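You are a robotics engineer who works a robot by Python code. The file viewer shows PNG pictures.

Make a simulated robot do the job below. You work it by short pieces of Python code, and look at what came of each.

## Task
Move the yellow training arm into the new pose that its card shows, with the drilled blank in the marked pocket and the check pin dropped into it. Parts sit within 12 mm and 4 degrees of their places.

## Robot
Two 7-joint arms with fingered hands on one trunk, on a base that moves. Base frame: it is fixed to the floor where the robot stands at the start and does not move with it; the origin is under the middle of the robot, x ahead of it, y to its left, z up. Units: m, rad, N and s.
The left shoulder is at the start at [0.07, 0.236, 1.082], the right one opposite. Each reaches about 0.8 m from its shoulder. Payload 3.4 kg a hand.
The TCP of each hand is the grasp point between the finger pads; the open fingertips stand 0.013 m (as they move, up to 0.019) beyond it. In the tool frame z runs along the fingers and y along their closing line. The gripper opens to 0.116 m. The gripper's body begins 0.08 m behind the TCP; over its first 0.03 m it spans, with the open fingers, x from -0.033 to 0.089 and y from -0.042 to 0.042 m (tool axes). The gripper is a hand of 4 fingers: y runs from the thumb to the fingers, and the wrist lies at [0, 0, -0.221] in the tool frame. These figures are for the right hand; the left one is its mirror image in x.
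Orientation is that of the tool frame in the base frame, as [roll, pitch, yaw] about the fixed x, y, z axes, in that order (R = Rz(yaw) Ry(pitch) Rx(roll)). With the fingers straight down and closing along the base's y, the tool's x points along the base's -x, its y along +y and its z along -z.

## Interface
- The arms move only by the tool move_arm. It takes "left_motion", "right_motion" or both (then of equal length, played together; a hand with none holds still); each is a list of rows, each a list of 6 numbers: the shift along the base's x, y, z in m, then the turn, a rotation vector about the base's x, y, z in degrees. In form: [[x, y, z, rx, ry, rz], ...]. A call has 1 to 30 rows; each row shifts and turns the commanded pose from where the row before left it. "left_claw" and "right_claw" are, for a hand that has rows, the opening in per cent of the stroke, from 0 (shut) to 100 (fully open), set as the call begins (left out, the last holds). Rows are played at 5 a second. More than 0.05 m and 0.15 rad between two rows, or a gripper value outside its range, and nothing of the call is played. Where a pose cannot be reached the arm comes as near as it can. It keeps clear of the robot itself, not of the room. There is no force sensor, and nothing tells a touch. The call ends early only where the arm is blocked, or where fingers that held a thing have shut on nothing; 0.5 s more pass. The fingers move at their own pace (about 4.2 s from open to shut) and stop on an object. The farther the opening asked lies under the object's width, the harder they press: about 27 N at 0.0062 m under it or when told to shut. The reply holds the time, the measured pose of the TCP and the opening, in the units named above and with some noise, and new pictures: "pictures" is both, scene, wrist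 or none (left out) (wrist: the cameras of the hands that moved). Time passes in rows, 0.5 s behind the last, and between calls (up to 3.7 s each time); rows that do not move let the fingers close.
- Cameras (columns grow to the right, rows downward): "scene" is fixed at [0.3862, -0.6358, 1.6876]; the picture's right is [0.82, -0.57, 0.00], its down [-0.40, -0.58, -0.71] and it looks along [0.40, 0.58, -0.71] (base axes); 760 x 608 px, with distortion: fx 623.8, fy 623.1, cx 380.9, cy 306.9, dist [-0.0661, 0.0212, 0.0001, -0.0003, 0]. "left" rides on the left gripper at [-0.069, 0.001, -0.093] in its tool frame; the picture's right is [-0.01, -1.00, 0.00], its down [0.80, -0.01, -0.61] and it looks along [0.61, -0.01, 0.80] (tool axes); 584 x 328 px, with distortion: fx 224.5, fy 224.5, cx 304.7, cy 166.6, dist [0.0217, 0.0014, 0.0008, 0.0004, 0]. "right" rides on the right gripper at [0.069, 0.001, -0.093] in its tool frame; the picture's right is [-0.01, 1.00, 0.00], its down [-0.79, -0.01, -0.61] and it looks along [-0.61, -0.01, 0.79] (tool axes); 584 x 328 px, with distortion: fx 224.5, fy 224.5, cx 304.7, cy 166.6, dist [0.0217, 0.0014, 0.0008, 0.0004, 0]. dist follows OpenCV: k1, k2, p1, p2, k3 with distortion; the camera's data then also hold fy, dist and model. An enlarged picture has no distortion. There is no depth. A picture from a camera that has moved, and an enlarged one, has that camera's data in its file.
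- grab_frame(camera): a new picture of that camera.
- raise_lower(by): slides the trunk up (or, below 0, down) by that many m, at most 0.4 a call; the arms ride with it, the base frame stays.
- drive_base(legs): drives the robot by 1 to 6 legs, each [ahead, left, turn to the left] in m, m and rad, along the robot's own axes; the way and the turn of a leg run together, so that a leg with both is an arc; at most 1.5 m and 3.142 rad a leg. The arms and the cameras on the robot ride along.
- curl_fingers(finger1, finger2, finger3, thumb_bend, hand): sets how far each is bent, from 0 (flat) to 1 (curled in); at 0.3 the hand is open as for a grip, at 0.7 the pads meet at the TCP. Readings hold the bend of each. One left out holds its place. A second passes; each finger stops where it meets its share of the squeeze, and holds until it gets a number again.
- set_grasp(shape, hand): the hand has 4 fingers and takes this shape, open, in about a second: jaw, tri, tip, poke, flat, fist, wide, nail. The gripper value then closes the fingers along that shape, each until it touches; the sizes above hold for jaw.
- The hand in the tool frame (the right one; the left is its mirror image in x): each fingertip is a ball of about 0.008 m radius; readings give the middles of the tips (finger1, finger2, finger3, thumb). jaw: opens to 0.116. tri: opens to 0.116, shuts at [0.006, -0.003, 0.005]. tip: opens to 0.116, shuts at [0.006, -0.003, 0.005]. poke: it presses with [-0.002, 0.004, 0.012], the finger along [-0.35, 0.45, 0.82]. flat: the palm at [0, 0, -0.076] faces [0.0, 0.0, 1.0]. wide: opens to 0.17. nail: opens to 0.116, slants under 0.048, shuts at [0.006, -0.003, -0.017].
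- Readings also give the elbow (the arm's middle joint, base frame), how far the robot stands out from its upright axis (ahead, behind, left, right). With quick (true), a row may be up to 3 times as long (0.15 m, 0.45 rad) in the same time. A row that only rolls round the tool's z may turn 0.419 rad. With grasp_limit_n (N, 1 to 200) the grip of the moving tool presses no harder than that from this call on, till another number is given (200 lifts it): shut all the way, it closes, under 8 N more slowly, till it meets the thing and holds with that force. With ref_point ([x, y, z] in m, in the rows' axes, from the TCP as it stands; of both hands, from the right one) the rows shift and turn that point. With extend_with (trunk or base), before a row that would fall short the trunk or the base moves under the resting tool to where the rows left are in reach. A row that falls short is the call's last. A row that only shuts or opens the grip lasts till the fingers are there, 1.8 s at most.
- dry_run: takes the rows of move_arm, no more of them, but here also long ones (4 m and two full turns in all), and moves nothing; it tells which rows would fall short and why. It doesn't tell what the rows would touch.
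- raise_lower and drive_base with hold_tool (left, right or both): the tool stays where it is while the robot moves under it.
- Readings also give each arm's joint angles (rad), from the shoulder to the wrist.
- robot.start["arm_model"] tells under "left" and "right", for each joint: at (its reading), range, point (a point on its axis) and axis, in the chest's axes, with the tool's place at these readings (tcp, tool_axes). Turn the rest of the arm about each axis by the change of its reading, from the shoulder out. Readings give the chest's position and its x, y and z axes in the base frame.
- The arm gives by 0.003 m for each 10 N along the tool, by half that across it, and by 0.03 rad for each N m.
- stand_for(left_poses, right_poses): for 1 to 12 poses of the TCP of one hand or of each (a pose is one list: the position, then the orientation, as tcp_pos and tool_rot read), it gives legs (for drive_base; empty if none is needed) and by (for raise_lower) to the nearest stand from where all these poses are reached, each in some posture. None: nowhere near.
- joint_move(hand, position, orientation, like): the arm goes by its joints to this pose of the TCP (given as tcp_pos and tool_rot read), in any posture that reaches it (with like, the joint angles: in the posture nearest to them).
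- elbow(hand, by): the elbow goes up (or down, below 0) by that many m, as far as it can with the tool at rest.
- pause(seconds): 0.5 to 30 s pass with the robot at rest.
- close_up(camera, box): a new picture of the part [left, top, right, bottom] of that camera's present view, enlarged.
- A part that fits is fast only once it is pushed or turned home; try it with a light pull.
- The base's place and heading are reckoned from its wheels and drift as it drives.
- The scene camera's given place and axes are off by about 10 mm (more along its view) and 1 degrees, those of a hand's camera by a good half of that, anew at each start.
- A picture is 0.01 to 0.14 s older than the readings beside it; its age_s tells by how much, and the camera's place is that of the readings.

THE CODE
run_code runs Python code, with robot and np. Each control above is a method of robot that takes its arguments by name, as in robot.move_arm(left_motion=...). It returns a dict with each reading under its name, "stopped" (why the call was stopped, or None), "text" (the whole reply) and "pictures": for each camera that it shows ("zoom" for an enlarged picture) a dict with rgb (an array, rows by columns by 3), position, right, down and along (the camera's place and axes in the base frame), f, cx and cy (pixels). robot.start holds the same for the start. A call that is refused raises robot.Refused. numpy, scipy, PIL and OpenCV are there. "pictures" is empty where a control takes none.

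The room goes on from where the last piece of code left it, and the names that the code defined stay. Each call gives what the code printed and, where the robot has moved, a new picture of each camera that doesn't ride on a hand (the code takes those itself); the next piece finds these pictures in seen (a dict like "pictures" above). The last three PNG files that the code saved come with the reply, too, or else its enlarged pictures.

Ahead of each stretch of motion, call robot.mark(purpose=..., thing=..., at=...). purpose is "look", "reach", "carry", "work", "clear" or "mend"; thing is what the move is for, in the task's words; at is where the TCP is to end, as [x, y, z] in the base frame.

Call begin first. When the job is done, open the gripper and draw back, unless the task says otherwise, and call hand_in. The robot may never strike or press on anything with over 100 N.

Request:
begin()

```text
The code runs in /workdir/runs/start0.
t: 0.0
left_tcp_pos: [0.5344, 0.0938, 1.1666]
left_tool_rot: [3.142, 0.0, -3.141]
left_finger_gap: 0.1161
left_shape: jaw
left_bend: [0.3, 0.3, 0.3, 0.3]
left_fingertips: [[-0.0189, 0.0662, 0.0056], [0.0189, 0.0662, 0.0049], [0.0185, -0.0659, 0.0054], [-0.0193, -0.0662, 0.005]]
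left_joint angles: [2.244, 0.007, -1.883, 0.513, -0.97, 2.009, -1.037]
left_elbow: [0.2895, 0.2127, 1.2461]
right_tcp_pos: [0.3878, -0.2746, 1.2095]
right_tool_rot: [3.141, 0.0, 3.141]
right_finger_gap: 0.1159
right_shape: jaw
right_bend: [0.3, 0.3, 0.3, 0.3]
right_fingertips: [[0.0188, 0.0661, 0.0051], [-0.0192, 0.0656, 0.0056], [-0.0193, -0.0663, 0.005], [0.0191, -0.0659, 0.0056]]
right_joint angles: [-0.117, 2.557, 0.586, 1.442, -0.581, 1.885, 1.991]
right_elbow: [0.1213, -0.3772, 1.3157]
trunk travel left (down, up): [-0.588, 0.352]
robot x, y, heading: [-0.0015, -0.0006, 0.0]
stands out: [0.631, 0.263, 0.295, 0.45]
chest position: [0.0023, -0.0011, 1.0821]
chest axes: [[1.0, 0.0, -0.0026], [0.0, 1.0, 0.0008], [0.0026, -0.0008, 1.0]]
at 0 s; pictures: scene
```

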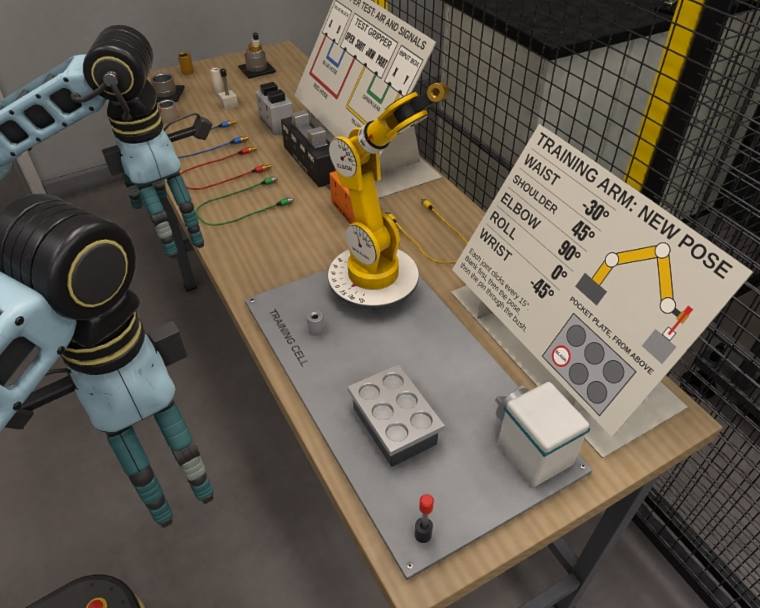

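```python
from PIL import Image
import json
print(robot.start.keys())
print(robot.start['arm_model'])
def zoom(cam, box, name):
    r = robot.close_up(camera=cam, box=box)
    p = r['pictures']['zoom']
    Image.fromarray(p['rgb']).save(name)
    print(name, {k:(v if k!='rgb' else v.shape) for k,v in p.items()})
    return p
z_card = zoom('scene',[440,110,760,440],'card.png')
z_arm = zoom('scene',[280,70,480,320],'arm.png')
z_plate = zoom('scene',[280,290,480,560],'plate.png')
print({k:(v if k!='rgb' else v.shape) for k,v in robot.start['pictures']['scene'].items()})
```

```text
dict_keys(['stopped', 'text', 't', 'left_tcp_pos', 'left_tool_rot', 'left_finger_gap', 'left_shape', 'left_bend', 'left_fingertips', 'left_joint angles', 'left_elbow', 'right_tcp_pos', 'right_tool_rot', 'right_finger_gap', 'right_shape', 'right_bend', 'right_fingertips', 'right_joint angles', 'right_elbow', 'trunk travel left (down, up)', 'robot x, y, heading', 'stands out', 'chest position', 'chest axes', 'pictures', 'arm_model'])
{'left': {'at': [2.24397, 0.00716, -1.88373, 0.51313, -0.97005, 2.00887, -1.0362], 'range': [[-1.15192, 2.96706], [-0.40143, 2.56563], [-2.56563, 2.56563], [0.03491, 2.51327], [-2.86234, 2.86234], [-2.00713, 2.00713], [-3.00197, 3.00197]], 'point': [[0.0672, 0.1701, 0.0001], [0.0672, 0.237, 0.0001], [0.1313, 0.2376, 0.0514], [0.2863, 0.2118, 0.1644], [0.3678, 0.191, 0.2208], [0.5281, 0.096, 0.3094], [0.5284, 0.0959, 0.2544]], 'axis': [[0.0, -1.0, 0.0008], [-0.6255, 0.0006, 0.7802], [-0.7802, -0.0077, -0.6255], [0.5934, 0.3073, -0.744], [-0.7769, 0.4604, -0.4295], [0.5091, 0.8607, 0.0017], [-0.0059, 0.0015, 1.0]], 'slides': [False, False, False, False, False, False, False], 'tcp': [0.5294, 0.0956, 0.088], 'tool_axes': [[-1.0, -0.0005, -0.0059], [-0.0005, 1.0, -0.0015],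 [0.0059, -0.0015, -1.0]]}, 'right': {'at': [-0.11676, 2.55726, 0.58695, 1.44182, -0.58085, 1.88461, 1.99177], 'range': [[-1.15192, 2.96706], [-0.40143, 2.56563], [-2.56563, 2.56563], [0.03491, 2.51327], [-2.86234, 2.86234], [-2.00713, 2.00713], [-3.00197, 3.00197]], 'point': [[0.0672, -0.1683, 0.0004], [0.0672, -0.2352, 0.0005], [0.075, -0.2804, 0.0685], [0.1179, -0.3727, 0.2332], [0.2017, -0.3524, 0.2864], [0.3806, -0.2725, 0.351], [0.3809, -0.2725, 0.296]], 'axis': [[0.0, -1.0, 0.0008], [-0.9935, 0.0001, 0.1139], [0.095, -0.551, 0.8291], [-0.4978, 0.6949, 0.5189], [0.8671, 0.3873, 0.3132], [-0.407, 0.9134, -0.0027], [0.0055, -0.0005, -1.0]], 'slides': [False, False, False, False, False, False, False], 'tcp': [0.3819, -0.2726, 0.1296], 'tool_axes': [[-1.0, 0.0017, -0.0055], [0.0017, 1.0, -0.0005], [0.0055, -0.0005, -1.0]]}}
card.png {'position': array([ 0.3862, -0.6358,  1.6876]), 'right': array([ 0.8205, -0.5716,  0.    ]), 'down': array([-0.4037, -0.5795, -0.7079]), 'along': array([ 0.4046,  0.5809, -0.7063]), 'f': 1114.8, 'cx': 45.1, 'cy': 362.4, 'age_s': 0.119, 'rgb': (607, 760, 3)}
arm.png {'position': array([ 0.3862, -0.6358,  1.6876]), 'right': array([ 0.8205, -0.5716,  0.    ]), 'down': array([-0.4037, -0.5795, -0.7079]), 'along': array([ 0.4046,  0.5809, -0.7063]), 'f': 1496.2, 'cx': 381.9, 'cy': 575.2, 'age_s': 0.119, 'rgb': (607, 760, 3)}
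plate.png {'position': array([ 0.3862, -0.6358,  1.6876]), 'right': array([ 0.8205, -0.5716,  0.    ]), 'down': array([-0.4037, -0.5795, -0.7079]), 'along': array([ 0.4046,  0.5809, -0.7063]), 'f': 1384.0, 'cx': 381.9, 'cy': 37.6, 'age_s': 0.119, 'rgb': (607, 760, 3)}
{'position': array([ 0.3862, -0.6358,  1.6876]), 'right': array([ 0.8205, -0.5716,  0.    ]), 'down': array([-0.4037, -0.5795, -0.7079]), 'along': array([ 0.4046,  0.5809, -0.7063]), 'f': 623.8, 'cx': 380.9, 'cy': 306.9, 'fy': 623.1, 'dist': array([-0.0661,  0.0212,  0.0001, -0.0003,  0.    ]), 'model': 'radial', 'age_s': 0.119, 'rgb': (608, 760, 3)}
at 0 s; pictures: card.png, arm.png, plate.png
```

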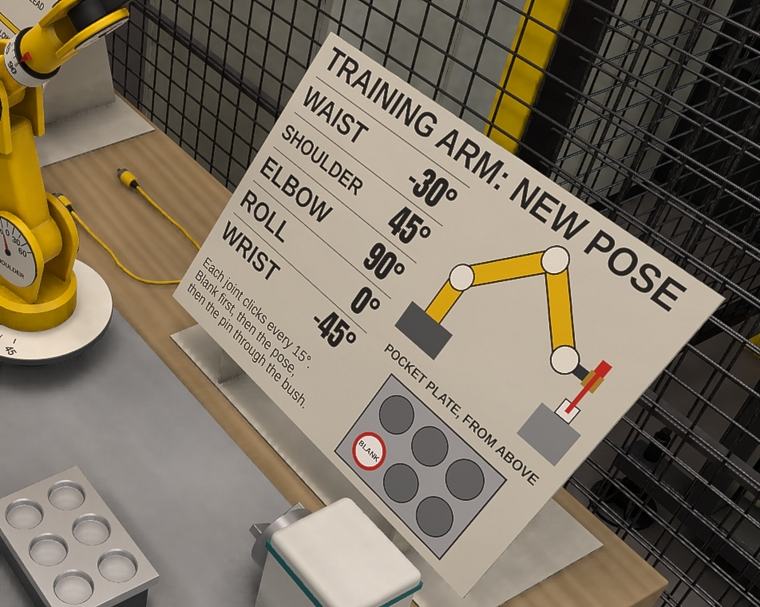

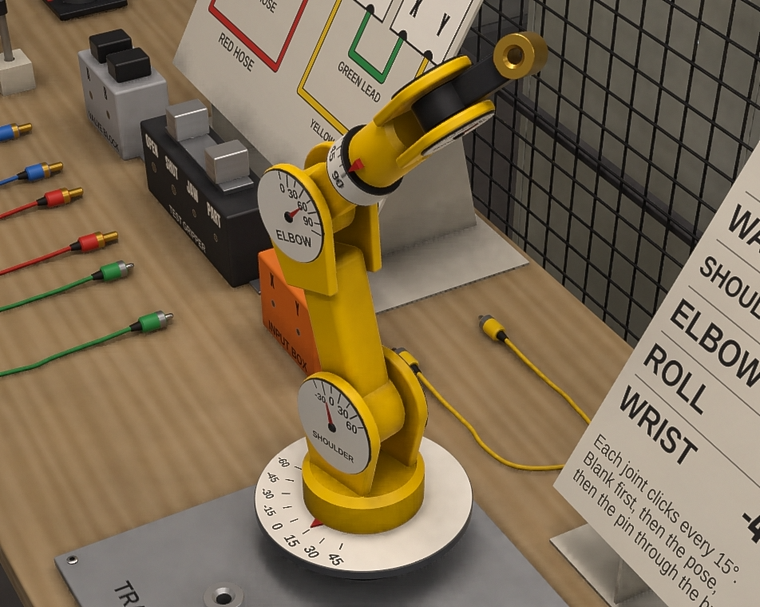

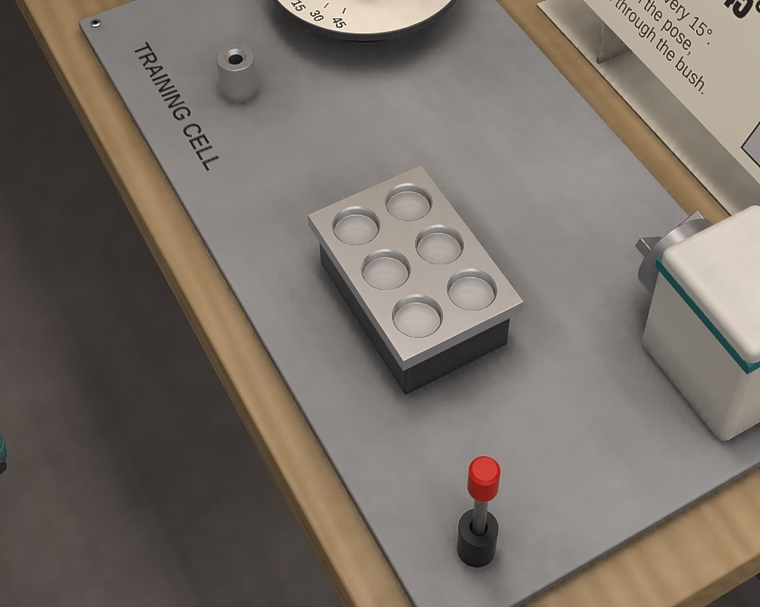

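```python
z_top = zoom('scene',[325,75,455,180],'a1.png')
z_low = zoom('scene',[310,205,440,310],'a2.png')
gl = robot.grab_frame(camera='left')['pictures']['left']
gr = robot.grab_frame(camera='right')['pictures']['right']
Image.fromarray(np.vstack([gl['rgb'],gr['rgb']])).resize((1168,1312),Image.LANCZOS).save('hands.png')
for g in (gl,gr): print({k:(v if k!='rgb' else v.shape) for k,v in g.items()})
```

```text
a1.png {'position': array([ 0.3862, -0.6358,  1.6876]), 'right': array([ 0.8205, -0.5716,  0.    ]), 'down': array([-0.4037, -0.5795, -0.7079]), 'along': array([ 0.4046,  0.5809, -0.7063]), 'f': 3535.0, 'cx': 327.5, 'cy': 1328.6, 'age_s': 0.119, 'rgb': (607, 760, 3)}
a2.png {'position': array([ 0.3862, -0.6358,  1.6876]), 'right': array([ 0.8205, -0.5716,  0.    ]), 'down': array([-0.4037, -0.5795, -0.7079]), 'along': array([ 0.4046,  0.5809, -0.7063]), 'f': 3591.3, 'cx': 414.0, 'cy': 588.7, 'age_s': 0.119, 'rgb': (607, 760, 3)}
{'position': array([0.6039, 0.0935, 1.2608]), 'right': array([ 0.0089, -1.    ,  0.0012]), 'down': array([-0.7949, -0.0063,  0.6067]), 'along': array([-0.6067, -0.0063, -0.795 ]), 'f': 224.5, 'cx': 304.7, 'cy': 166.6, 'fy': 224.5, 'dist': array([0.0217, 0.0014, 0.0008, 0.0004, 0.    ]), 'model': 'radial', 'age_s': 0.134, 'rgb': (328, 584, 3)}
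{'position': array([ 0.3196, -0.2745,  1.302 ]), 'right': array([0.0113, 0.9999, 0.0011]), 'down': array([ 0.7951, -0.0097,  0.6063]), 'along': array([ 0.6063, -0.006 , -0.7952]), 'f': 224.5, 'cx': 304.7, 'cy': 166.6, 'fy': 224.5, 'dist': array([0.0217, 0.0014, 0.0008, 0.0004, 0.    ]), 'model': 'radial', 'age_s': 0.109, 'rgb': (328, 584, 3)}
at 0 s; pictures: a1.png, a2.png, hands.png
```

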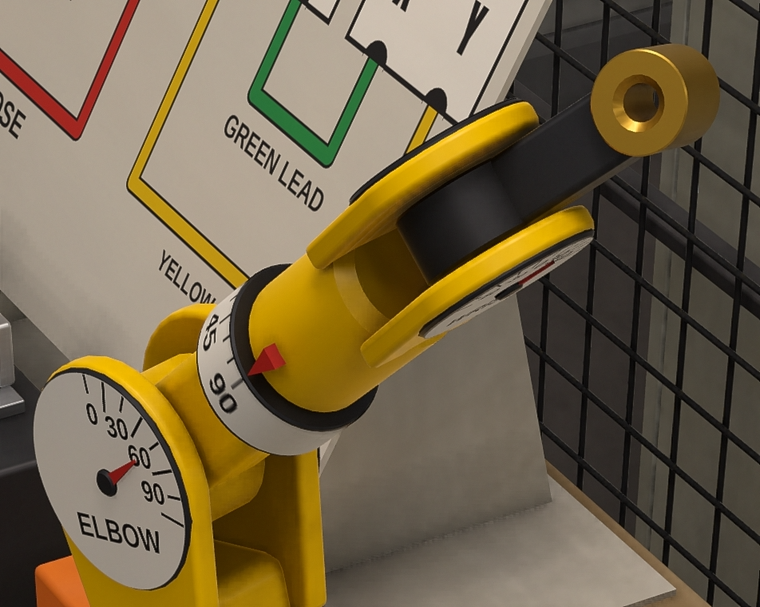

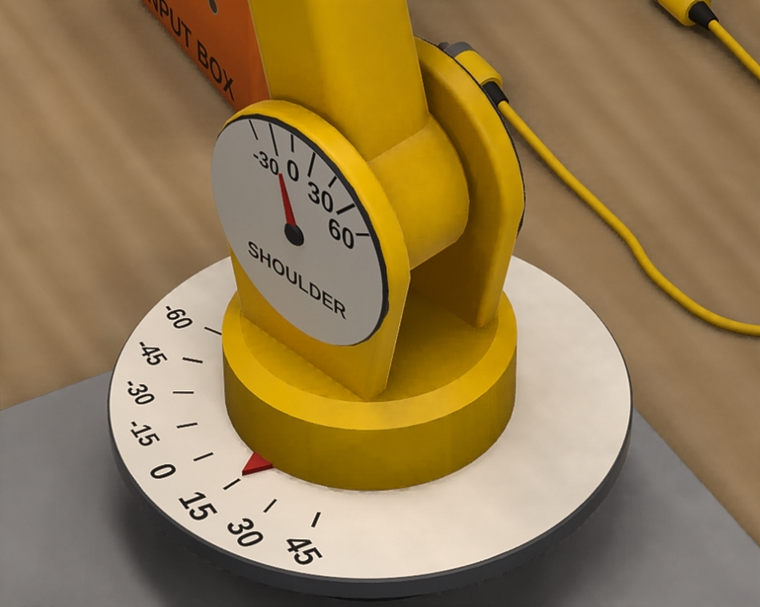

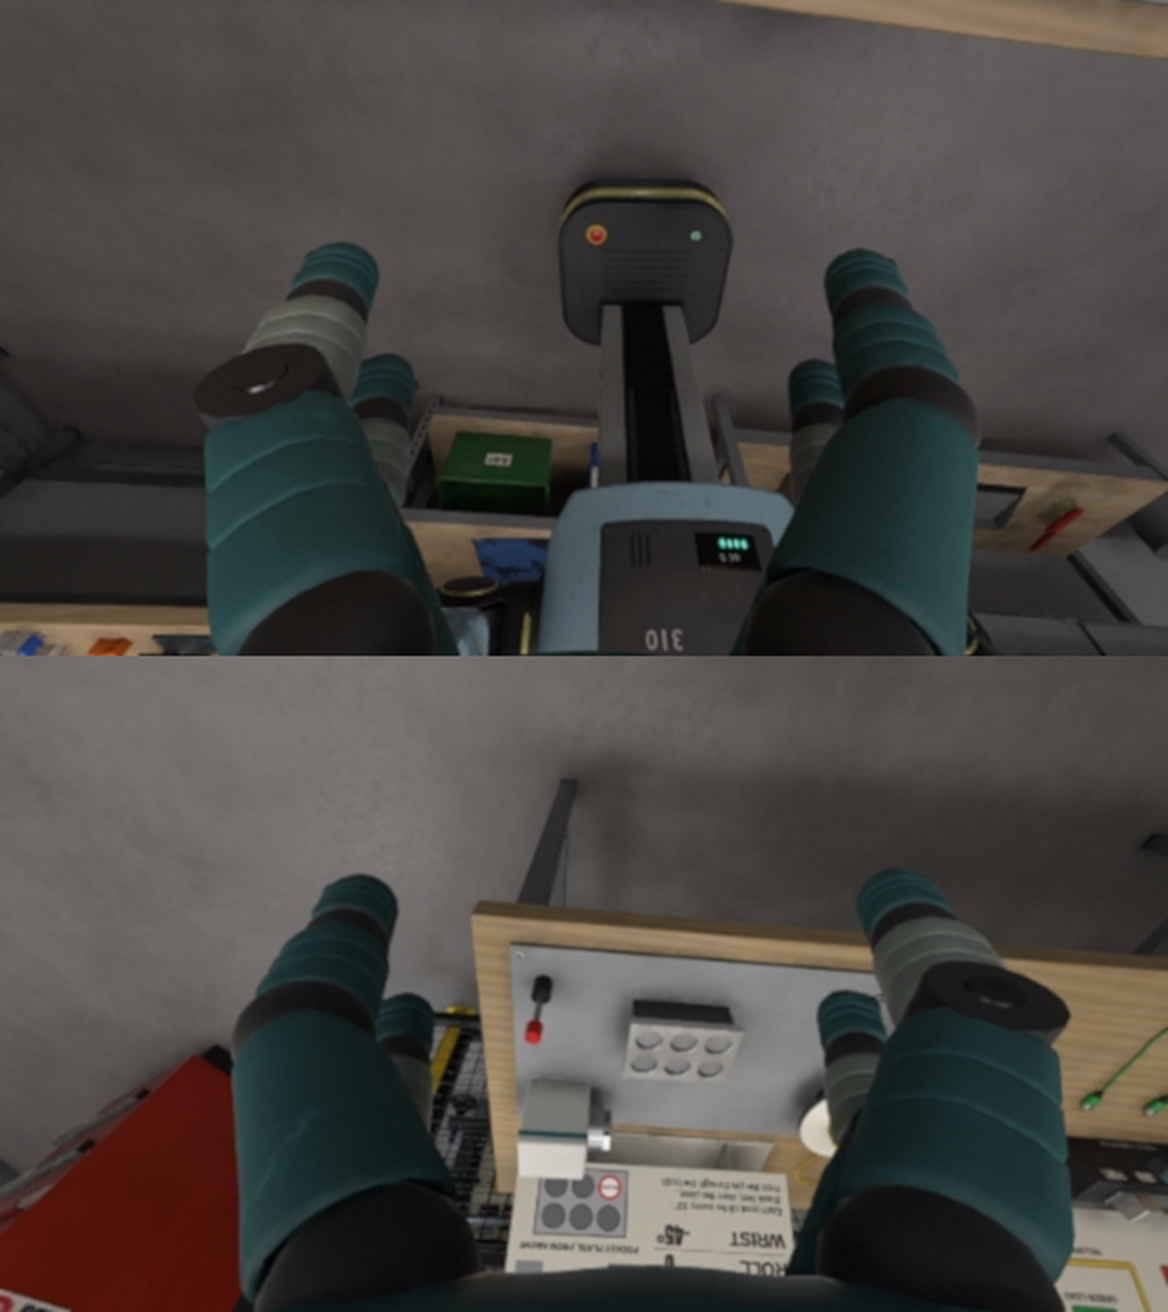

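```python
zr1 = zoom('right',[240,120,400,230],'r1.png')
zs_plate = zoom('scene',[335,360,465,464],'s_plate.png')
zs_pin = zoom('scene',[365,480,495,584],'s_pin.png')
```

```text
r1.png {'position': array([ 0.3196, -0.2745,  1.302 ]), 'right': array([0.0113, 0.9999, 0.0011]), 'down': array([ 0.7951, -0.0097,  0.6063]), 'along': array([ 0.6063, -0.006 , -0.7952]), 'f': 669.2, 'cx': 246.8, 'cy': 138.8, 'age_s': 0.109, 'rgb': (327, 584, 3)}
s_plate.png {'position': array([ 0.3862, -0.6358,  1.6876]), 'right': array([ 0.8205, -0.5716,  0.    ]), 'down': array([-0.4037, -0.5795, -0.7079]), 'along': array([ 0.4046,  0.5809, -0.7063]), 'f': 3605.8, 'cx': 268.7, 'cy': -307.6, 'age_s': 0.119, 'rgb': (607, 760, 3)}
s_pin.png {'position': array([ 0.3862, -0.6358,  1.6876]), 'right': array([ 0.8205, -0.5716,  0.    ]), 'down': array([-0.4037, -0.5795, -0.7079]), 'along': array([ 0.4046,  0.5809, -0.7063]), 'f': 3523.9, 'cx': 98.2, 'cy': -983.8, 'age_s': 0.119, 'rgb': (607, 760, 3)}
at 0 s; pictures: r1.png, s_plate.png, s_pin.png
```

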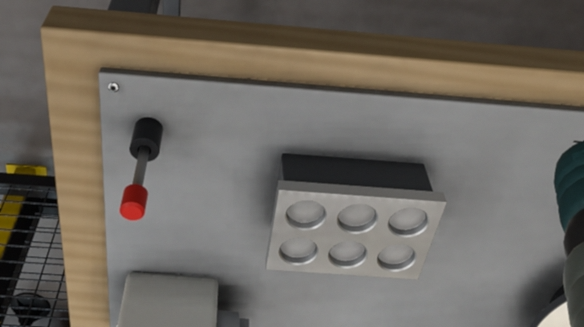

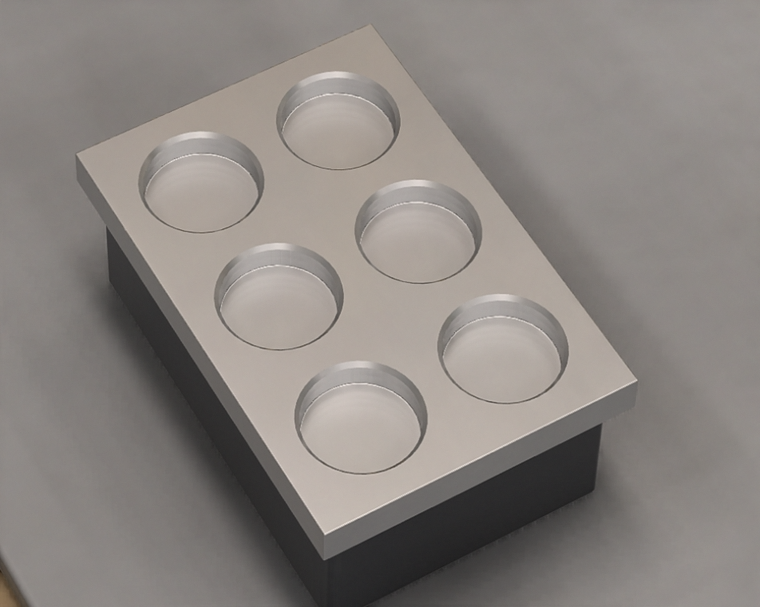

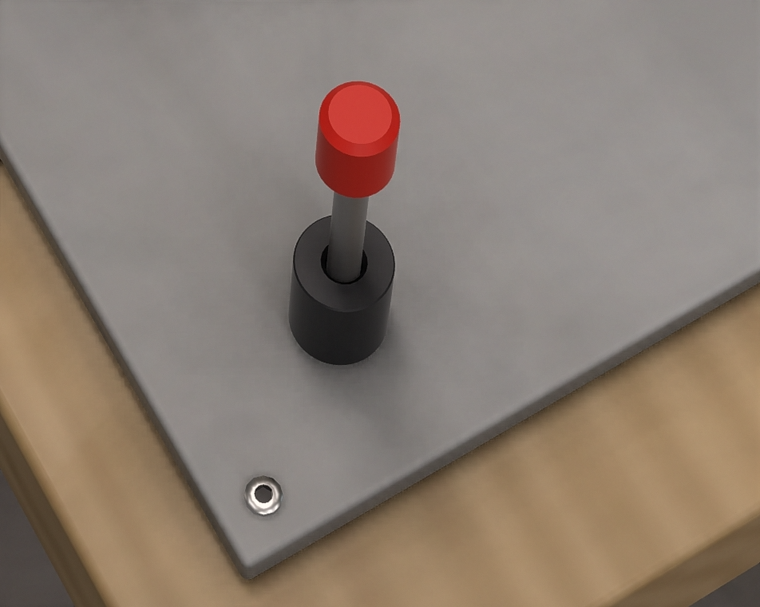

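```python
import cv2
from scipy.spatial.transform import Rotation as Rot
from scipy.optimize import least_squares
np.set_printoptions(precision=4, suppress=True, linewidth=160)
def camR(p):
    R=np.stack([p['right'],p['down'],p['along']],1).astype(float)
    U,_,Vt=np.linalg.svd(R); return U@Vt
def nrm(p,uv):
    if 'dist' in p:
        K=np.array([[p['f'],0,p['cx']],[0,p['fy'],p['cy']],[0,0,1.]])
        q=cv2.undistortPoints(np.array([[uv]],float),K,np.array(p['dist'],float))[0,0]
    else: q=[(uv[0]-p['cx'])/p['f'],(uv[1]-p['cy'])/p['f']]
    return np.array([q[0],q[1],1.])
def ray(p,uv):
    d=camR(p)@nrm(p,uv); return np.array(p['position'],float), d/np.linalg.norm(d)
def tri(*rs):
    A=np.zeros((3,3));b=np.zeros(3)
    for o,d in rs:
        M=np.eye(3)-np.outer(d,d);A+=M;b+=M@o
    x=np.linalg.solve(A,b)
    return x,[float(np.linalg.norm(np.cross(x-o,d))) for o,d in rs]
def onz(p,uv,z):
    o,d=ray(p,uv); return o+d*(z-o[2])/d[2]
pairs={'c_nl':((76,154),(446,202)),'c_fl':((371,24),(419,279)),'c_fr':((638,381),(266,269)),'c_nr':((325,535),(277,189)),
'p_nl':((201.5,182),(408,221)),'p_fl':((338,120.5),(396,258)),'p_nm':((279,296.5),(357,218)),'p_fm':((418.5,231.5),(347.5,254)),'p_nr':((361,417.5),(305.5,214.5)),'p_fr':((503,349),(298,251))}
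for k,(a,b) in pairs.items(): print(k,*tri(ray(zs_plate,a),ray(zr1,b)))
for k,(a,b) in {'screw':((263,494),(113,87)),'pintop':((360,114),(132,211)),'corner':((247,568),(99,72))}.items(): print(k,*tri(ray(zs_pin,a),ray(zr1,b)))
zs_blank = zoom('scene',[235,270,365,374],'s_blank.png')
zs_rh = zoom('scene',[110,430,240,534],'s_rh.png')
zs_lh = zoom('scene',[115,165,245,269],'s_lh.png')
```

```text
c_nl [ 0.6845 -0.1175  0.9126] [0.0037259248025362803, 0.0037259248025362413]
c_fl [ 0.7772 -0.1253  0.9113] [0.0036114587610954893, 0.0036114587610953652]
c_fr [ 0.7628 -0.2598  0.9116] [0.0038702759914754185, 0.0038702759914754407]
c_nr [ 0.6702 -0.2517  0.9127] [0.00433334466872712, 0.004333344668727007]
p_nl [ 0.7073 -0.1439  0.9109] [0.004180610554790486, 0.004180610554790559]
p_fl [ 0.7486 -0.1491  0.9131] [0.003992434410458257, 0.003992434410458093]
p_nm [ 0.7027 -0.1863  0.9116] [0.003973358512894824, 0.0039733585128948435]
p_fm [ 0.7449 -0.1905  0.9117] [0.004070177207479122, 0.004070177207479179]
p_nr [ 0.6983 -0.2283  0.9116] [0.003915206806538224, 0.003915206806538382]
p_fr [ 0.7402 -0.2329  0.9122] [0.004005745232275978, 0.004005745232275893]
screw [ 0.6092 -0.381   0.8583] [0.0037676739042033914, 0.003767673904203225]
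pintop [ 0.6507 -0.3569  0.9568] [0.00425186565606692, 0.004251865656067051]
corner [ 0.5971 -0.3911  0.8546] [0.003427348475716394, 0.0034273484757163103]
s_blank.png {'position': array([ 0.3862, -0.6358,  1.6876]), 'right': array([ 0.8205, -0.5716,  0.    ]), 'down': array([-0.4037, -0.5795, -0.7079]), 'along': array([ 0.4046,  0.5809, -0.7063]), 'f': 3620.2, 'cx': 851.1, 'cy': 215.0, 'age_s': 0.119, 'rgb': (607, 760, 3)}
s_rh.png {'position': array([ 0.3862, -0.6358,  1.6876]), 'right': array([ 0.8205, -0.5716,  0.    ]), 'down': array([-0.4037, -0.5795, -0.7079]), 'along': array([ 0.4046,  0.5809, -0.7063]), 'f': 3507.4, 'cx': 1554.9, 'cy': -697.1, 'age_s': 0.119, 'rgb': (607, 760, 3)}
s_lh.png {'position': array([ 0.3862, -0.6358,  1.6876]), 'right': array([ 0.8205, -0.5716,  0.    ]), 'down': array([-0.4037, -0.5795, -0.7079]), 'along': array([ 0.4046,  0.5809, -0.7063]), 'f': 3552.4, 'cx': 1536.2, 'cy': 822.1, 'age_s': 0.119, 'rgb': (607, 760, 3)}
at 0 s; pictures: s_blank.png, s_rh.png, s_lh.png
```

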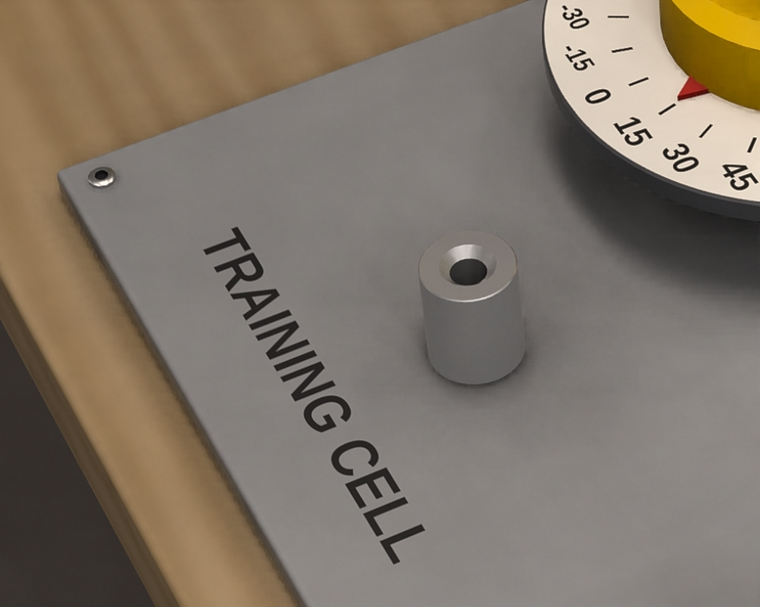

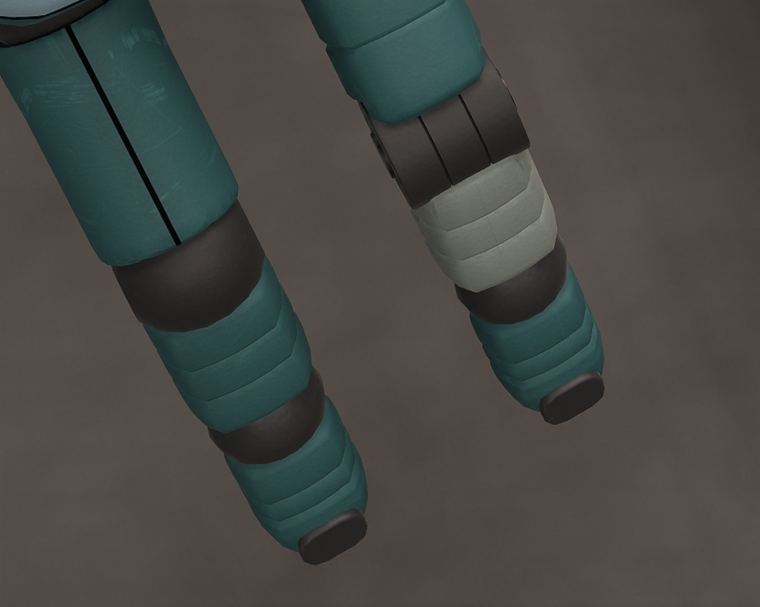

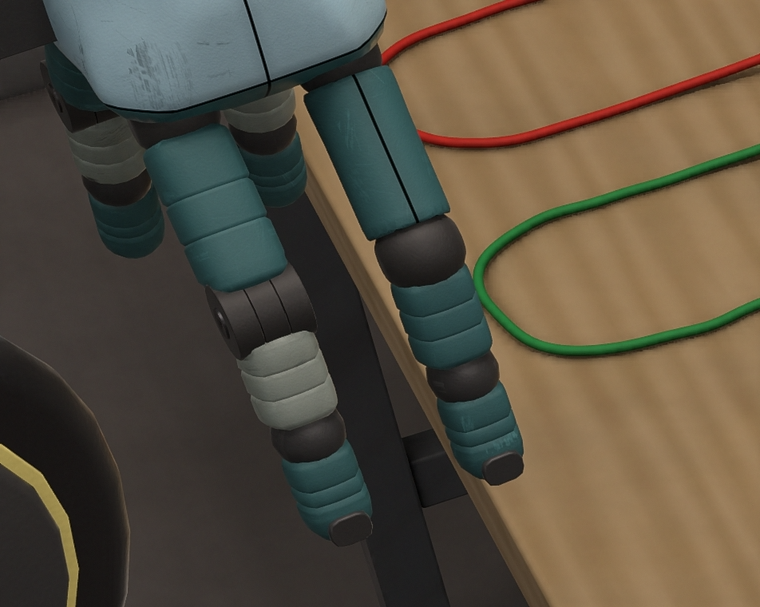

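```python
zs_w = zoom('scene',[365,70,455,142],'s_w.png')
zs_e = zoom('scene',[315,115,415,195],'s_e.png')
zs_c = zoom('scene',[560,225,720,370],'s_c.png')
```

```text
s_w.png {'position': array([ 0.3862, -0.6358,  1.6876]), 'right': array([ 0.8205, -0.5716,  0.    ]), 'down': array([-0.4037, -0.5795, -0.7079]), 'along': array([ 0.4046,  0.5809, -0.7063]), 'f': 5129.4, 'cx': 138.0, 'cy': 1970.7, 'age_s': 0.119, 'rgb': (607, 760, 3)}
s_e.png {'position': array([ 0.3862, -0.6358,  1.6876]), 'right': array([ 0.8205, -0.5716,  0.    ]), 'down': array([-0.4037, -0.5795, -0.7079]), 'along': array([ 0.4046,  0.5809, -0.7063]), 'f': 4662.1, 'cx': 499.2, 'cy': 1445.7, 'age_s': 0.119, 'rgb': (607, 760, 3)}
s_c.png {'position': array([ 0.3862, -0.6358,  1.6876]), 'right': array([ 0.8205, -0.5716,  0.    ]), 'down': array([-0.4037, -0.5795, -0.7079]), 'along': array([ 0.4046,  0.5809, -0.7063]), 'f': 2557.4, 'cx': -698.5, 'cy': 342.7, 'age_s': 0.119, 'rgb': (607, 760, 3)}
at 0 s; pictures: s_w.png, s_e.png, s_c.png
```

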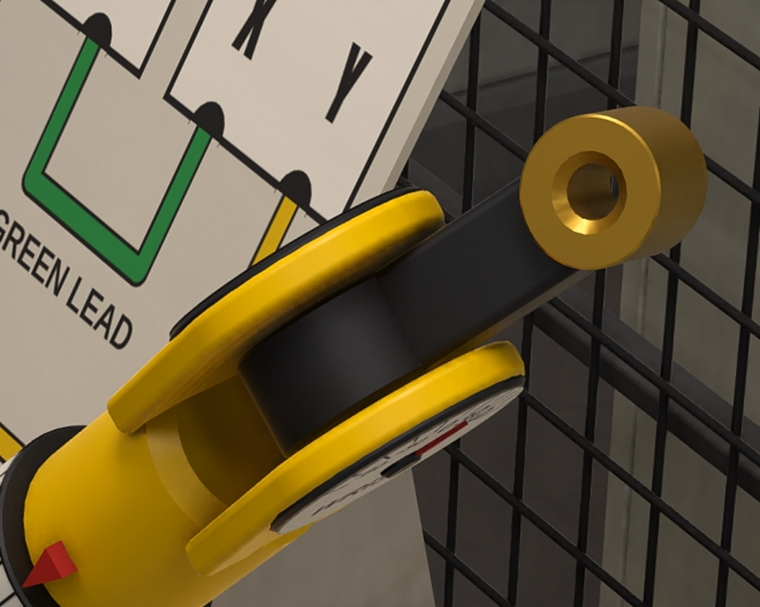

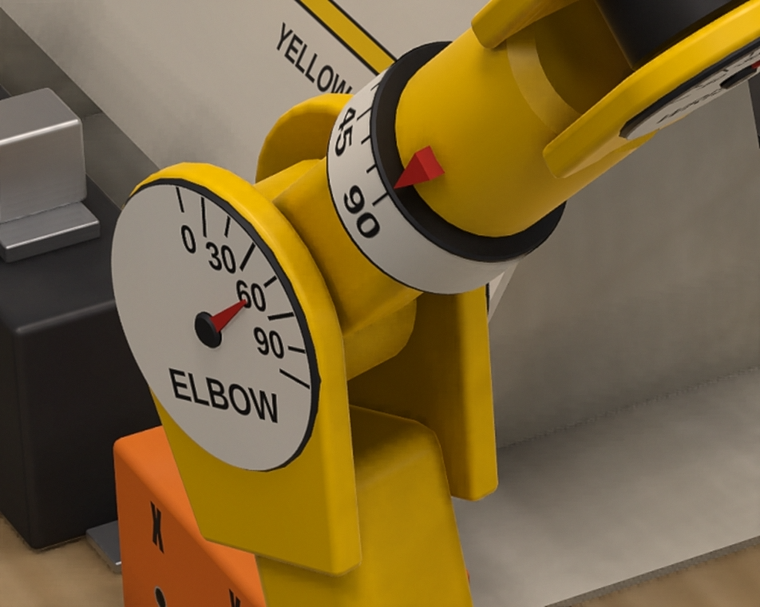

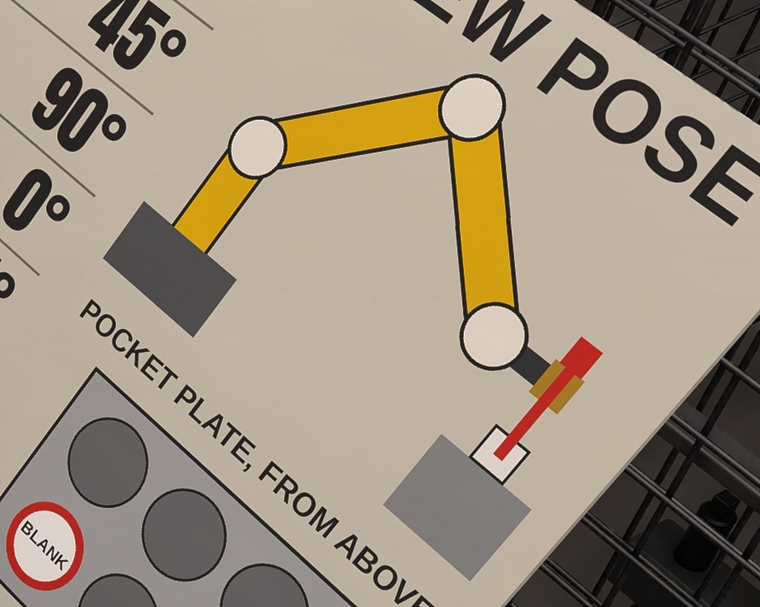

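```python
def proj(p,X):
    X=np.atleast_2d(X); q=(X-np.array(p['position']))@camR(p)
    x=q[:,0]/q[:,2]; y=q[:,1]/q[:,2]
    if 'dist' in p:
        k1,k2,p1,p2,k3=p['dist']; r2=x*x+y*y; s=1+k1*r2+k2*r2*r2+k3*r2**3
        x,y=x*s+2*p1*x*y+p2*(r2+2*x*x), y*s+p1*(r2+2*y*y)+2*p2*x*y
    return np.stack([p['f']*x+p['cx'],p.get('fy',p['f'])*y+p['cy']],1)
def Rx(a): return Rot.from_euler('x',a,degrees=True).as_matrix()
def Ry(a): return Rot.from_euler('y',a,degrees=True).as_matrix()
def Rz(a): return Rot.from_euler('z',a,degrees=True).as_matrix()
def tfk(M,q):
    # link frames: x forward, y pitch axis (away from robot), z along link
    R0=Rz(M['yaw']-90+q[0]); S=np.array([M['bx'],M['by'],M['zs']])
    R1=R0@Ry(q[1]); E=S+R1[:,2]*M['L1']
    R2=R1@Ry(q[2]); W=E+R2[:,2]*M['L2']
    R3=R2@Rz(q[3]); R4=R3@Ry(q[4]); B=W+R4[:,2]*M['L3']
    return dict(R0=R0,R1=R1,R2=R2,R3=R3,R4=R4,S=S,E=E,W=W,B=B)
def circ_res(p,pts,C,u,v,r):
    t=np.linspace(0,2*np.pi,721)
    P=proj(p,C+r*(np.outer(np.cos(t),u)+np.outer(np.sin(t),v)))
    out=[]
    for a in pts:
        d=P[:-1]-a; i=np.argmin((d**2).sum(1)); tg=P[i+1]-P[i]; tg/=np.linalg.norm(tg)
        out.append(d[i,0]*tg[1]-d[i,1]*tg[0])
    return np.array(out)
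names=['bx','by','yaw','zd','rd','rt','zs','L1','L2','L3','ws','we','ww','hb','rs','re','rb','q4','rw']
x0=[0.84,0.04,-5.5,0.89,0.075,0.052,0.96,0.15,0.12,0.05,0.03,0.03,0.02,0.012,0.033,0.027,0.013,0,0.026]
wrim=[(109,400),(120,350),(160,296),(226,257),(515,257),(580,298),(620,352),(632,400),(618,462),(560,528),(470,568),(380,579),(290,569),(200,534),(130,470)]
wt={-60:(213,330),-45:(193,360),-30:(183,391),-15:(187,425),0:(204,457),15:(233,485),30:(270,506),45:(316,519)}
def armres(M,pl,pe,pw):
    F=tfk(M,[15,-15,60,90,M['q4']]); r=[]
    C=np.array([M['bx'],M['by'],M['zd']])
    r+=list(circ_res(pl,wrim,C,[1,0,0],[0,1,0],M['rd'])/2)
    for a,uv in wt.items(): r+=list(proj(pl,C+Rz(M['yaw']+180+a)[:,0]*M['rt'])[0]-uv)
    r+=list(proj(pl,F['S']-F['R0'][:,1]*M['ws'])[0]-(294,235))
    for a,uv in {-30:(249,120),-15:(271,123),0:(293,134),15:(315,153),30:(337,176),45:(355,204),60:(369,234)}.items():
        r+=list((proj(pl,F['S']-F['R0'][:,1]*(M['ws']-0.001)+(F['R0']@Ry(a))[:,2]*M['rs'])[0]-uv)/1.5)
    r+=list(proj(pe,F['E']-F['R0'][:,1]*M['we'])[0]-(207,329))
    for a,uv in {0:(177,187),15:(203,197),30:(230,217),45:(255,243),60:(277,276),75:(295,314),90:(305,351),105:(309,387)}.items():
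        r+=list((proj(pe,F['E']-F['R0'][:,1]*(M['we']-0.001)+(F['R1']@Ry(a))[:,2]*M['re'])[0]-uv)/1.5)
    r+=list((proj(pw,F['W']-F['R3'][:,1]*M['ww'])[0]-(402,466))/2)
    Cb=F['B']-F['R4'][:,0]*M['hb']
    r+=list(proj(pw,Cb)[0]-(590,191))
    r+=list(circ_res(pw,[(520,190),(590,113),(660,192),(592,269),(540,137),(640,247),(541,247),(640,137)],Cb,F['R4'][:,1],F['R4'][:,2],M['rb'])/3)
    r+=list(circ_res(pw,[(275,531),(523,382),(400,442),(400,492),(330,483),(470,446)],F['W']-F['R3'][:,1]*(M['ww']-0.001),F['R3'][:,0],F['R3'][:,2],M['rw'])/5)
    r+=list(circ_res(pw,[(170,335),(405,186),(290,238),(220,285)],F['W']+F['R3'][:,1]*(M['ww']-0.001),F['R3'][:,0],F['R3'][:,2],M['rw'])/5)
    return r
def f(x):
    M=dict(zip(names,x)); r=armres(M,z_low,zs_e,zs_w)
    G=tfk(M,[-30,45,90,0,-45])
    r+=list((G['B'][:2]-[0.7073,-0.1445])/0.004)
    r.append((M['hb']-0.012)/0.002)
    return np.array(r)
s=least_squares(f,x0,x_scale=np.abs(x0)*0.1+0.01,diff_step=1e-5)
M=dict(zip(names,s.x)); print({k:round(v,4) for k,v in M.items()}); print(s.cost, s.fun.round(1))
for q in ([15,-15,60,90,M['q4']],[-30,45,90,0,-45]):
    F=tfk(M,q); print({k:F[k] for k in 'SEWB'})
print('blank base',onz(zs_blank,(476,345),0.857),'screw',onz(zs_blank,(101,177),0.857),onz(zs_pin,(263,494),0.857))
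print('pocket',onz(zs_plate,(201.5,182),0.912))
```

```text
{'bx': np.float64(0.8705), 'by': np.float64(0.0835), 'yaw': np.float64(-5.7348), 'zd': np.float64(0.9115), 'rd': np.float64(0.0847), 'rt': np.float64(0.0609), 'zs': np.float64(0.9958), 'L1': np.float64(0.16), 'L2': np.float64(0.1585), 'L3': np.float64(0.055), 'ws': np.float64(0.0317), 'we': np.float64(0.0281), 'ww': np.float64(0.0202), 'hb': np.float64(0.0118), 'rs': np.float64(0.0376), 're': np.float64(0.0316), 'rb': np.float64(-0.0121), 'q4': np.float64(29.6171), 'rw': np.float64(0.0254)}
23.99519214647403 [ 0.1  1.   1.7  0.4 -0.7 -0.9 -1.3 -0.8  0.1  1.7  1.4  0.3 -0.6 -1.2 -0.8  0.7  0.8 -0.3  0.   0.4  1.2 -0.1  0.1 -0.8 -0.6 -1.4 -1.   0.3 -0.4  0.5  0.5
 -0.7 -0.2  0.9 -0.1 -0.3  0.1 -0.2  0.2  0.2 -0.4 -0.2  0.2  0.1  0.2  0.3  0.1 -0.2  1.7  0.8  0.1  0.5 -0.1 -0.1 -0.7 -0.1  0.1 -0.2  0.2 -0.7 -0.6  0.1
 -0.2  0.5 -0.3  0.2  0.5 -0.1  0.2  0.  -0.   0.2 -0.2  0.  -0.4 -0.   0.4 -0.   0.4  0.7  2.8  1.1  2.3 -0.7 -1.2 -0.3 -0.6 -0.1  0.1 -0.1]
{'S': array([0.8705, 0.0835, 0.9958]), 'E': array([0.8638, 0.1244, 1.1504]), 'W': array([0.8819, 0.0138, 1.2625]), 'B': array([ 0.9142, -0.0152,  1.2963])}
{'S': array([0.8705, 0.0835, 0.9958]), 'E': array([ 0.8044, -0.0083,  1.109 ]), 'W': array([ 0.739 , -0.0993,  0.9969]), 'B': array([ 0.7068, -0.144 ,  0.9969])}
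blank base [0.7326 0.0672 0.857 ] screw [0.6701 0.2026 0.857 ] [ 0.6128 -0.3782  0.857 ]
pocket [ 0.7095 -0.1401  0.912 ]
at 0 s; pictures: none, as the robot has not moved
```

```python
AM=robot.start['arm_model']
def afk(hand,q,full=False):
    m=AM[hand]; R=np.eye(3); t=np.zeros(3); pts=[]; axs=[]
    for i in range(7):
        p=np.array(m['point'][i]); a=np.array(m['axis'][i]); a=a/np.linalg.norm(a)
        pts.append(R@p+t); axs.append(R@a)
        Ri=cv2.Rodrigues(a*(q[i]-m['at'][i]))[0]
        t=R@(p-Ri@p)+t; R=R@Ri
    P=R@np.array(m['tcp'])+t; Rt=R@np.array(m['tool_axes']).T
    return (P,Rt,np.array(pts),np.array(axs)) if full else (P,Rt)
def aik(hand,P,Rt,q0,it=60,center=0.05):
    rg=np.array(AM[hand]['range']); q=np.array(q0,float); mid=rg.mean(1); half=(rg[:,1]-rg[:,0])/2
    for k in range(it):
        p,R,pts,axs=afk(hand,q,True)
        e=np.r_[P-p,0.25*Rot.from_matrix(Rt@R.T).as_rotvec()]
        J=np.vstack([np.cross(axs,p-pts).T,0.25*axs.T])
        Ji=J.T@np.linalg.inv(J@J.T+1e-4*np.eye(6))
        u=(q-mid)/half
        dq=Ji@e+((np.eye(7)-Ji@J)@(-center*u**5*3) if k<it-8 else 0)
        dq*=min(1,0.3/max(1e-9,np.abs(dq).max()))
        q=np.clip(q+dq,rg[:,0],rg[:,1])
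    p,R=afk(hand,q)
    err=np.linalg.norm(np.r_[P-p,0.25*Rot.from_matrix(Rt@R.T).as_rotvec()])
    return q,err,np.minimum(q-rg[:,0],rg[:,1]-q).min()
def frame(z,x):
    z=np.array(z,float);z/=np.linalg.norm(z);x=np.array(x,float);x=x-z*(x@z);x/=np.linalg.norm(x);return np.stack([x,np.cross(z,x),z],1)
def rpy(R): return Rot.from_matrix(R).as_euler('xyz')
def Rof(e): return Rot.from_euler('xyz',e).as_matrix()
def interp(a,b,n):
    rv=Rot.from_matrix(b[1]@a[1].T).as_rotvec()
    return [(a[0]+(b[0]-a[0])*s,Rot.from_rotvec(rv*s).as_matrix()@a[1]) for s in np.linspace(0,1,n+1)[1:]]
def down(ang): return frame([0,0,-1],Rz(ang)[:,0])
def bushpose(M,q,sx=1,off=10):
    F=tfk(M,q); Rr=F['R4']@Ry(off); R=frame(Rr[:,0],sx*Rr[:,2])
    return (F['B']-R@np.array([-sx*0.019,0,0.003]),R)
def forkpose(M,q,sx=1):
    F=tfk(M,q); R=frame(F['R3'][:,0],sx*F['R3'][:,2]); return (F['W']-0.003*F['R3'][:,2],R)
def track(hand,keys,chest,q0,n=6,verbose=True):
    q=np.array(q0); p,R=afk(hand,q); cur=(p+chest,R); worst=(0,9)
    for name,k in keys:
        me=0;mm=9
        for P,R in interp(cur,k,n):
            q,e,m=aik(hand,P-chest,R,q,it=25); me=max(me,e); mm=min(mm,m)
        cur=k; worst=(max(worst[0],me),min(worst[1],m))
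        if verbose: print(f'  {name:8s} err {me:.4f} margin {mm:.2f}/{m:.2f}',q.round(2),'elbow',(afk(hand,q,True)[2][3]+chest).round(2))
    return worst
qL0=robot.start['left_joint angles']; qR0=robot.start['right_joint angles']
for chest in ([0.22,0,1.082],[0.22,0,1.25]):
  chest=np.array(chest)
  for sx in (1,-1):
    print(chest,sx)
    keys=[('b0',bushpose(M,[15,-15,60,90,30],sx)),('b1',bushpose(M,[15,-15,60,90,-45],sx)),('f0',forkpose(M,[15,-15,60,90,-45],sx)),('fm',forkpose(M,[0,15,75,45,-45],sx)),('f1',forkpose(M,[-30,45,90,0,-45],sx)),
      ('pin',(np.array([0.651,-0.357,0.95]),down(200 if sx>0 else 60))),('pin2',(np.array([0.707,-0.144,1.11]),down(200 if sx>0 else 60)))]
    track('right',keys,chest,qR0)
  for a in (90,270):
    print('left',a)
    track('left',[('blank',(np.array([0.733,0.067,0.885]),down(a))),('pock',(np.array([0.707,-0.144,0.935]),down(a)))],chest,qL0)
sc=robot.start['pictures']['scene']
for n,uv in {'card bl':(454,270),'card br':(609,433),'table nr':(400,608),'table fr':(721,427),'box':(537,487)}.items(): print(n,onz(sc,uv,0.857),onz(sc,uv,0.89))
```

```text
[0.22  0.    1.082] 1
  b0       err 0.2431 margin 0.00/0.00 [-0.95  2.57  1.45  0.71 -1.    0.96 -0.82] elbow [ 0.49 -0.36  1.22]
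  b1       err 0.2406 margin 0.00/0.00 [-0.96  2.57  1.27  1.69 -2.86  1.71  1.06] elbow [ 0.49 -0.36  1.22]
  f0       err 0.2198 margin 0.00/0.00 [-0.99  2.57  1.4   1.57 -2.58  1.03  0.75] elbow [ 0.49 -0.36  1.21]
  fm       err 0.1544 margin 0.00/0.00 [-0.91  2.57  1.33  1.39 -1.67  1.33  1.07] elbow [ 0.48 -0.36  1.23]
  f1       err 0.0436 margin 0.00/0.28 [-0.71  2.29  0.78  1.96 -0.95  0.55  1.36] elbow [ 0.43 -0.43  1.22]
  pin      err 0.0000 margin 0.32/0.41 [-0.36  2.16  0.33  1.85 -1.06  1.36  1.65] elbow [ 0.37 -0.46  1.22]
  pin2     err 0.0456 margin 0.00/0.00 [-0.81  2.57  1.22  1.3  -0.93  1.77  2.  ] elbow [ 0.47 -0.36  1.24]
[0.22  0.    1.082] -1
  b0       err 0.2384 margin 0.00/0.00 [-0.92  2.57  1.4   0.72 -0.94  0.94  2.32] elbow [ 0.49 -0.36  1.23]
  b1       err 0.2499 margin 0.00/0.00 [-1.15  2.57  1.78  1.74 -2.86  1.57  3.  ] elbow [ 0.51 -0.36  1.19]
  f0       err 0.2955 margin 0.00/0.00 [-1.15  2.57  1.98  1.64 -2.76  1.38  3.  ] elbow [ 0.5  -0.36  1.19]
  fm       err 0.3144 margin 0.00/0.00 [-1.15  2.57  2.22  1.46 -2.32  1.98  3.  ] elbow [ 0.5  -0.36  1.2 ]
  f1       err 0.4209 margin 0.00/0.00 [-0.35  2.57  0.19  1.99  0.72  0.42  3.  ] elbow [ 0.39 -0.38  1.29]
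  pin      err 0.1366 margin 0.00/0.00 [-0.27  2.57 -0.28  1.93  0.    0.84  3.  ] elbow [ 0.37 -0.39  1.29]
  pin2     err 0.2464 margin 0.00/0.00 [-0.1   2.57  0.07  1.71  0.16  1.04  3.  ] elbow [ 0.34 -0.38  1.31]
left 90
  blank    err 0.0000 margin 0.14/0.52 [ 1.75  0.37 -1.75  1.41 -1.38  1.49 -2.13] elbow [0.55 0.31 1.13]
  pock     err 0.0253 margin 0.00/0.00 [ 1.77 -0.4  -1.64  0.54 -1.35  1.65 -2.15] elbow [0.52 0.1  1.13]
left 270
  blank    err 0.0000 margin 0.15/0.55 [ 1.79  0.36 -1.81  1.41 -1.34  1.46  1.01] elbow [0.55 0.31 1.13]
  pock     err 0.0253 margin 0.00/0.00 [ 1.77 -0.4  -1.65  0.55 -1.33  1.64  0.99] elbow [0.52 0.1  1.13]
[0.22 0.   1.25] 1
  b0       err 0.0962 margin 0.00/0.00 [-1.09  2.57  1.27  1.17 -1.12  0.57 -0.67] elbow [ 0.51 -0.36  1.36]
  b1       err 0.3000 margin 0.00/0.00 [-1.15  2.57  1.03  1.84 -2.86  2.01  1.39] elbow [ 0.51 -0.36  1.34]
  f0       err 0.2828 margin 0.00/0.00 [-1.15  2.57  1.17  1.75 -2.86  1.15  1.15] elbow [ 0.51 -0.36  1.34]
  fm       err 0.1472 margin 0.00/0.00 [-1.1   2.57  1.16  1.66 -1.96  1.12  1.4 ] elbow [ 0.51 -0.36  1.35]
  f1       err 0.0195 margin 0.00/0.12 [-1.03  2.43  0.59  1.94 -1.33  0.11  1.55] elbow [ 0.49 -0.4   1.34]
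  pin      err 0.0000 margin 0.18/0.37 [-0.78  2.2   0.27  1.86 -1.24  0.91  1.73] elbow [ 0.42 -0.45  1.35]
  pin2     err 0.0096 margin 0.00/0.00 [-0.95  2.57  1.    1.64 -1.05  1.36  2.09] elbow [ 0.49 -0.36  1.38]
[0.22 0.   1.25] -1
  b0       err 0.1042 margin 0.00/0.00 [-1.02  2.57  1.16  1.18 -1.    0.52  2.43] elbow [ 0.5  -0.36  1.37]
  b1       err 0.2534 margin 0.00/0.00 [-1.15  2.57  1.15  1.79 -0.09 -1.95  1.21] elbow [ 0.51 -0.36  1.34]
  f0       err 0.2369 margin 0.00/0.00 [-1.15  2.57  1.21  1.74  0.17 -1.16  1.1 ] elbow [ 0.51 -0.36  1.34]
  fm       err 0.1476 margin 0.00/0.00 [-1.11  2.57  1.17  1.66  1.17 -1.13  1.4 ] elbow [ 0.51 -0.36  1.35]
  f1       err 0.0178 margin 0.00/0.10 [-1.06  2.4   0.62  1.94  1.75 -0.13  1.59] elbow [ 0.48 -0.41  1.34]
  pin      err 0.0000 margin 0.15/0.34 [-0.81  2.14  0.34  1.86  1.84 -0.96  1.05] elbow [ 0.42 -0.46  1.34]
  pin2     err 0.0042 margin 0.00/0.00 [-0.98  2.57  1.04  1.63  2.06 -1.38  1.41] elbow [ 0.5  -0.36  1.38]
left 90
  blank    err 0.0000 margin 0.21/0.71 [ 1.39  0.31 -1.77  1.27 -1.66  1.28 -2.15] elbow [0.55 0.29 1.2 ]
  pock     err 0.0406 margin 0.00/0.00 [ 1.37 -0.4  -1.64  0.5  -1.67  1.43 -2.17] elbow [0.52 0.1  1.2 ]
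left 270
  blank    err 0.0000 margin 0.22/0.71 [ 1.4   0.31 -1.79  1.27 -1.65  1.27  0.99] elbow [0.55 0.29 1.2 ]
  pock     err 0.0404 margin 0.00/0.00 [ 1.37 -0.4  -1.64  0.5  -1.67  1.43  0.98] elbow [0.52 0.1  1.2 ]
card bl [1.0424 0.0496 0.857 ] [1.0163 0.0224 0.89  ]
card br [ 0.9966 -0.391   0.857 ] [ 0.9723 -0.4008  0.89  ]
table nr [ 0.5693 -0.4159  0.857 ] [ 0.562  -0.4246  0.89  ]
table fr [ 1.1544 -0.4899  0.857 ] [ 1.1239 -0.4957  0.89  ]
box [ 0.8358 -0.3925  0.857 ] [ 0.818  -0.4022  0.89  ]
at 0 s; pictures: none, as the robot has not moved
```

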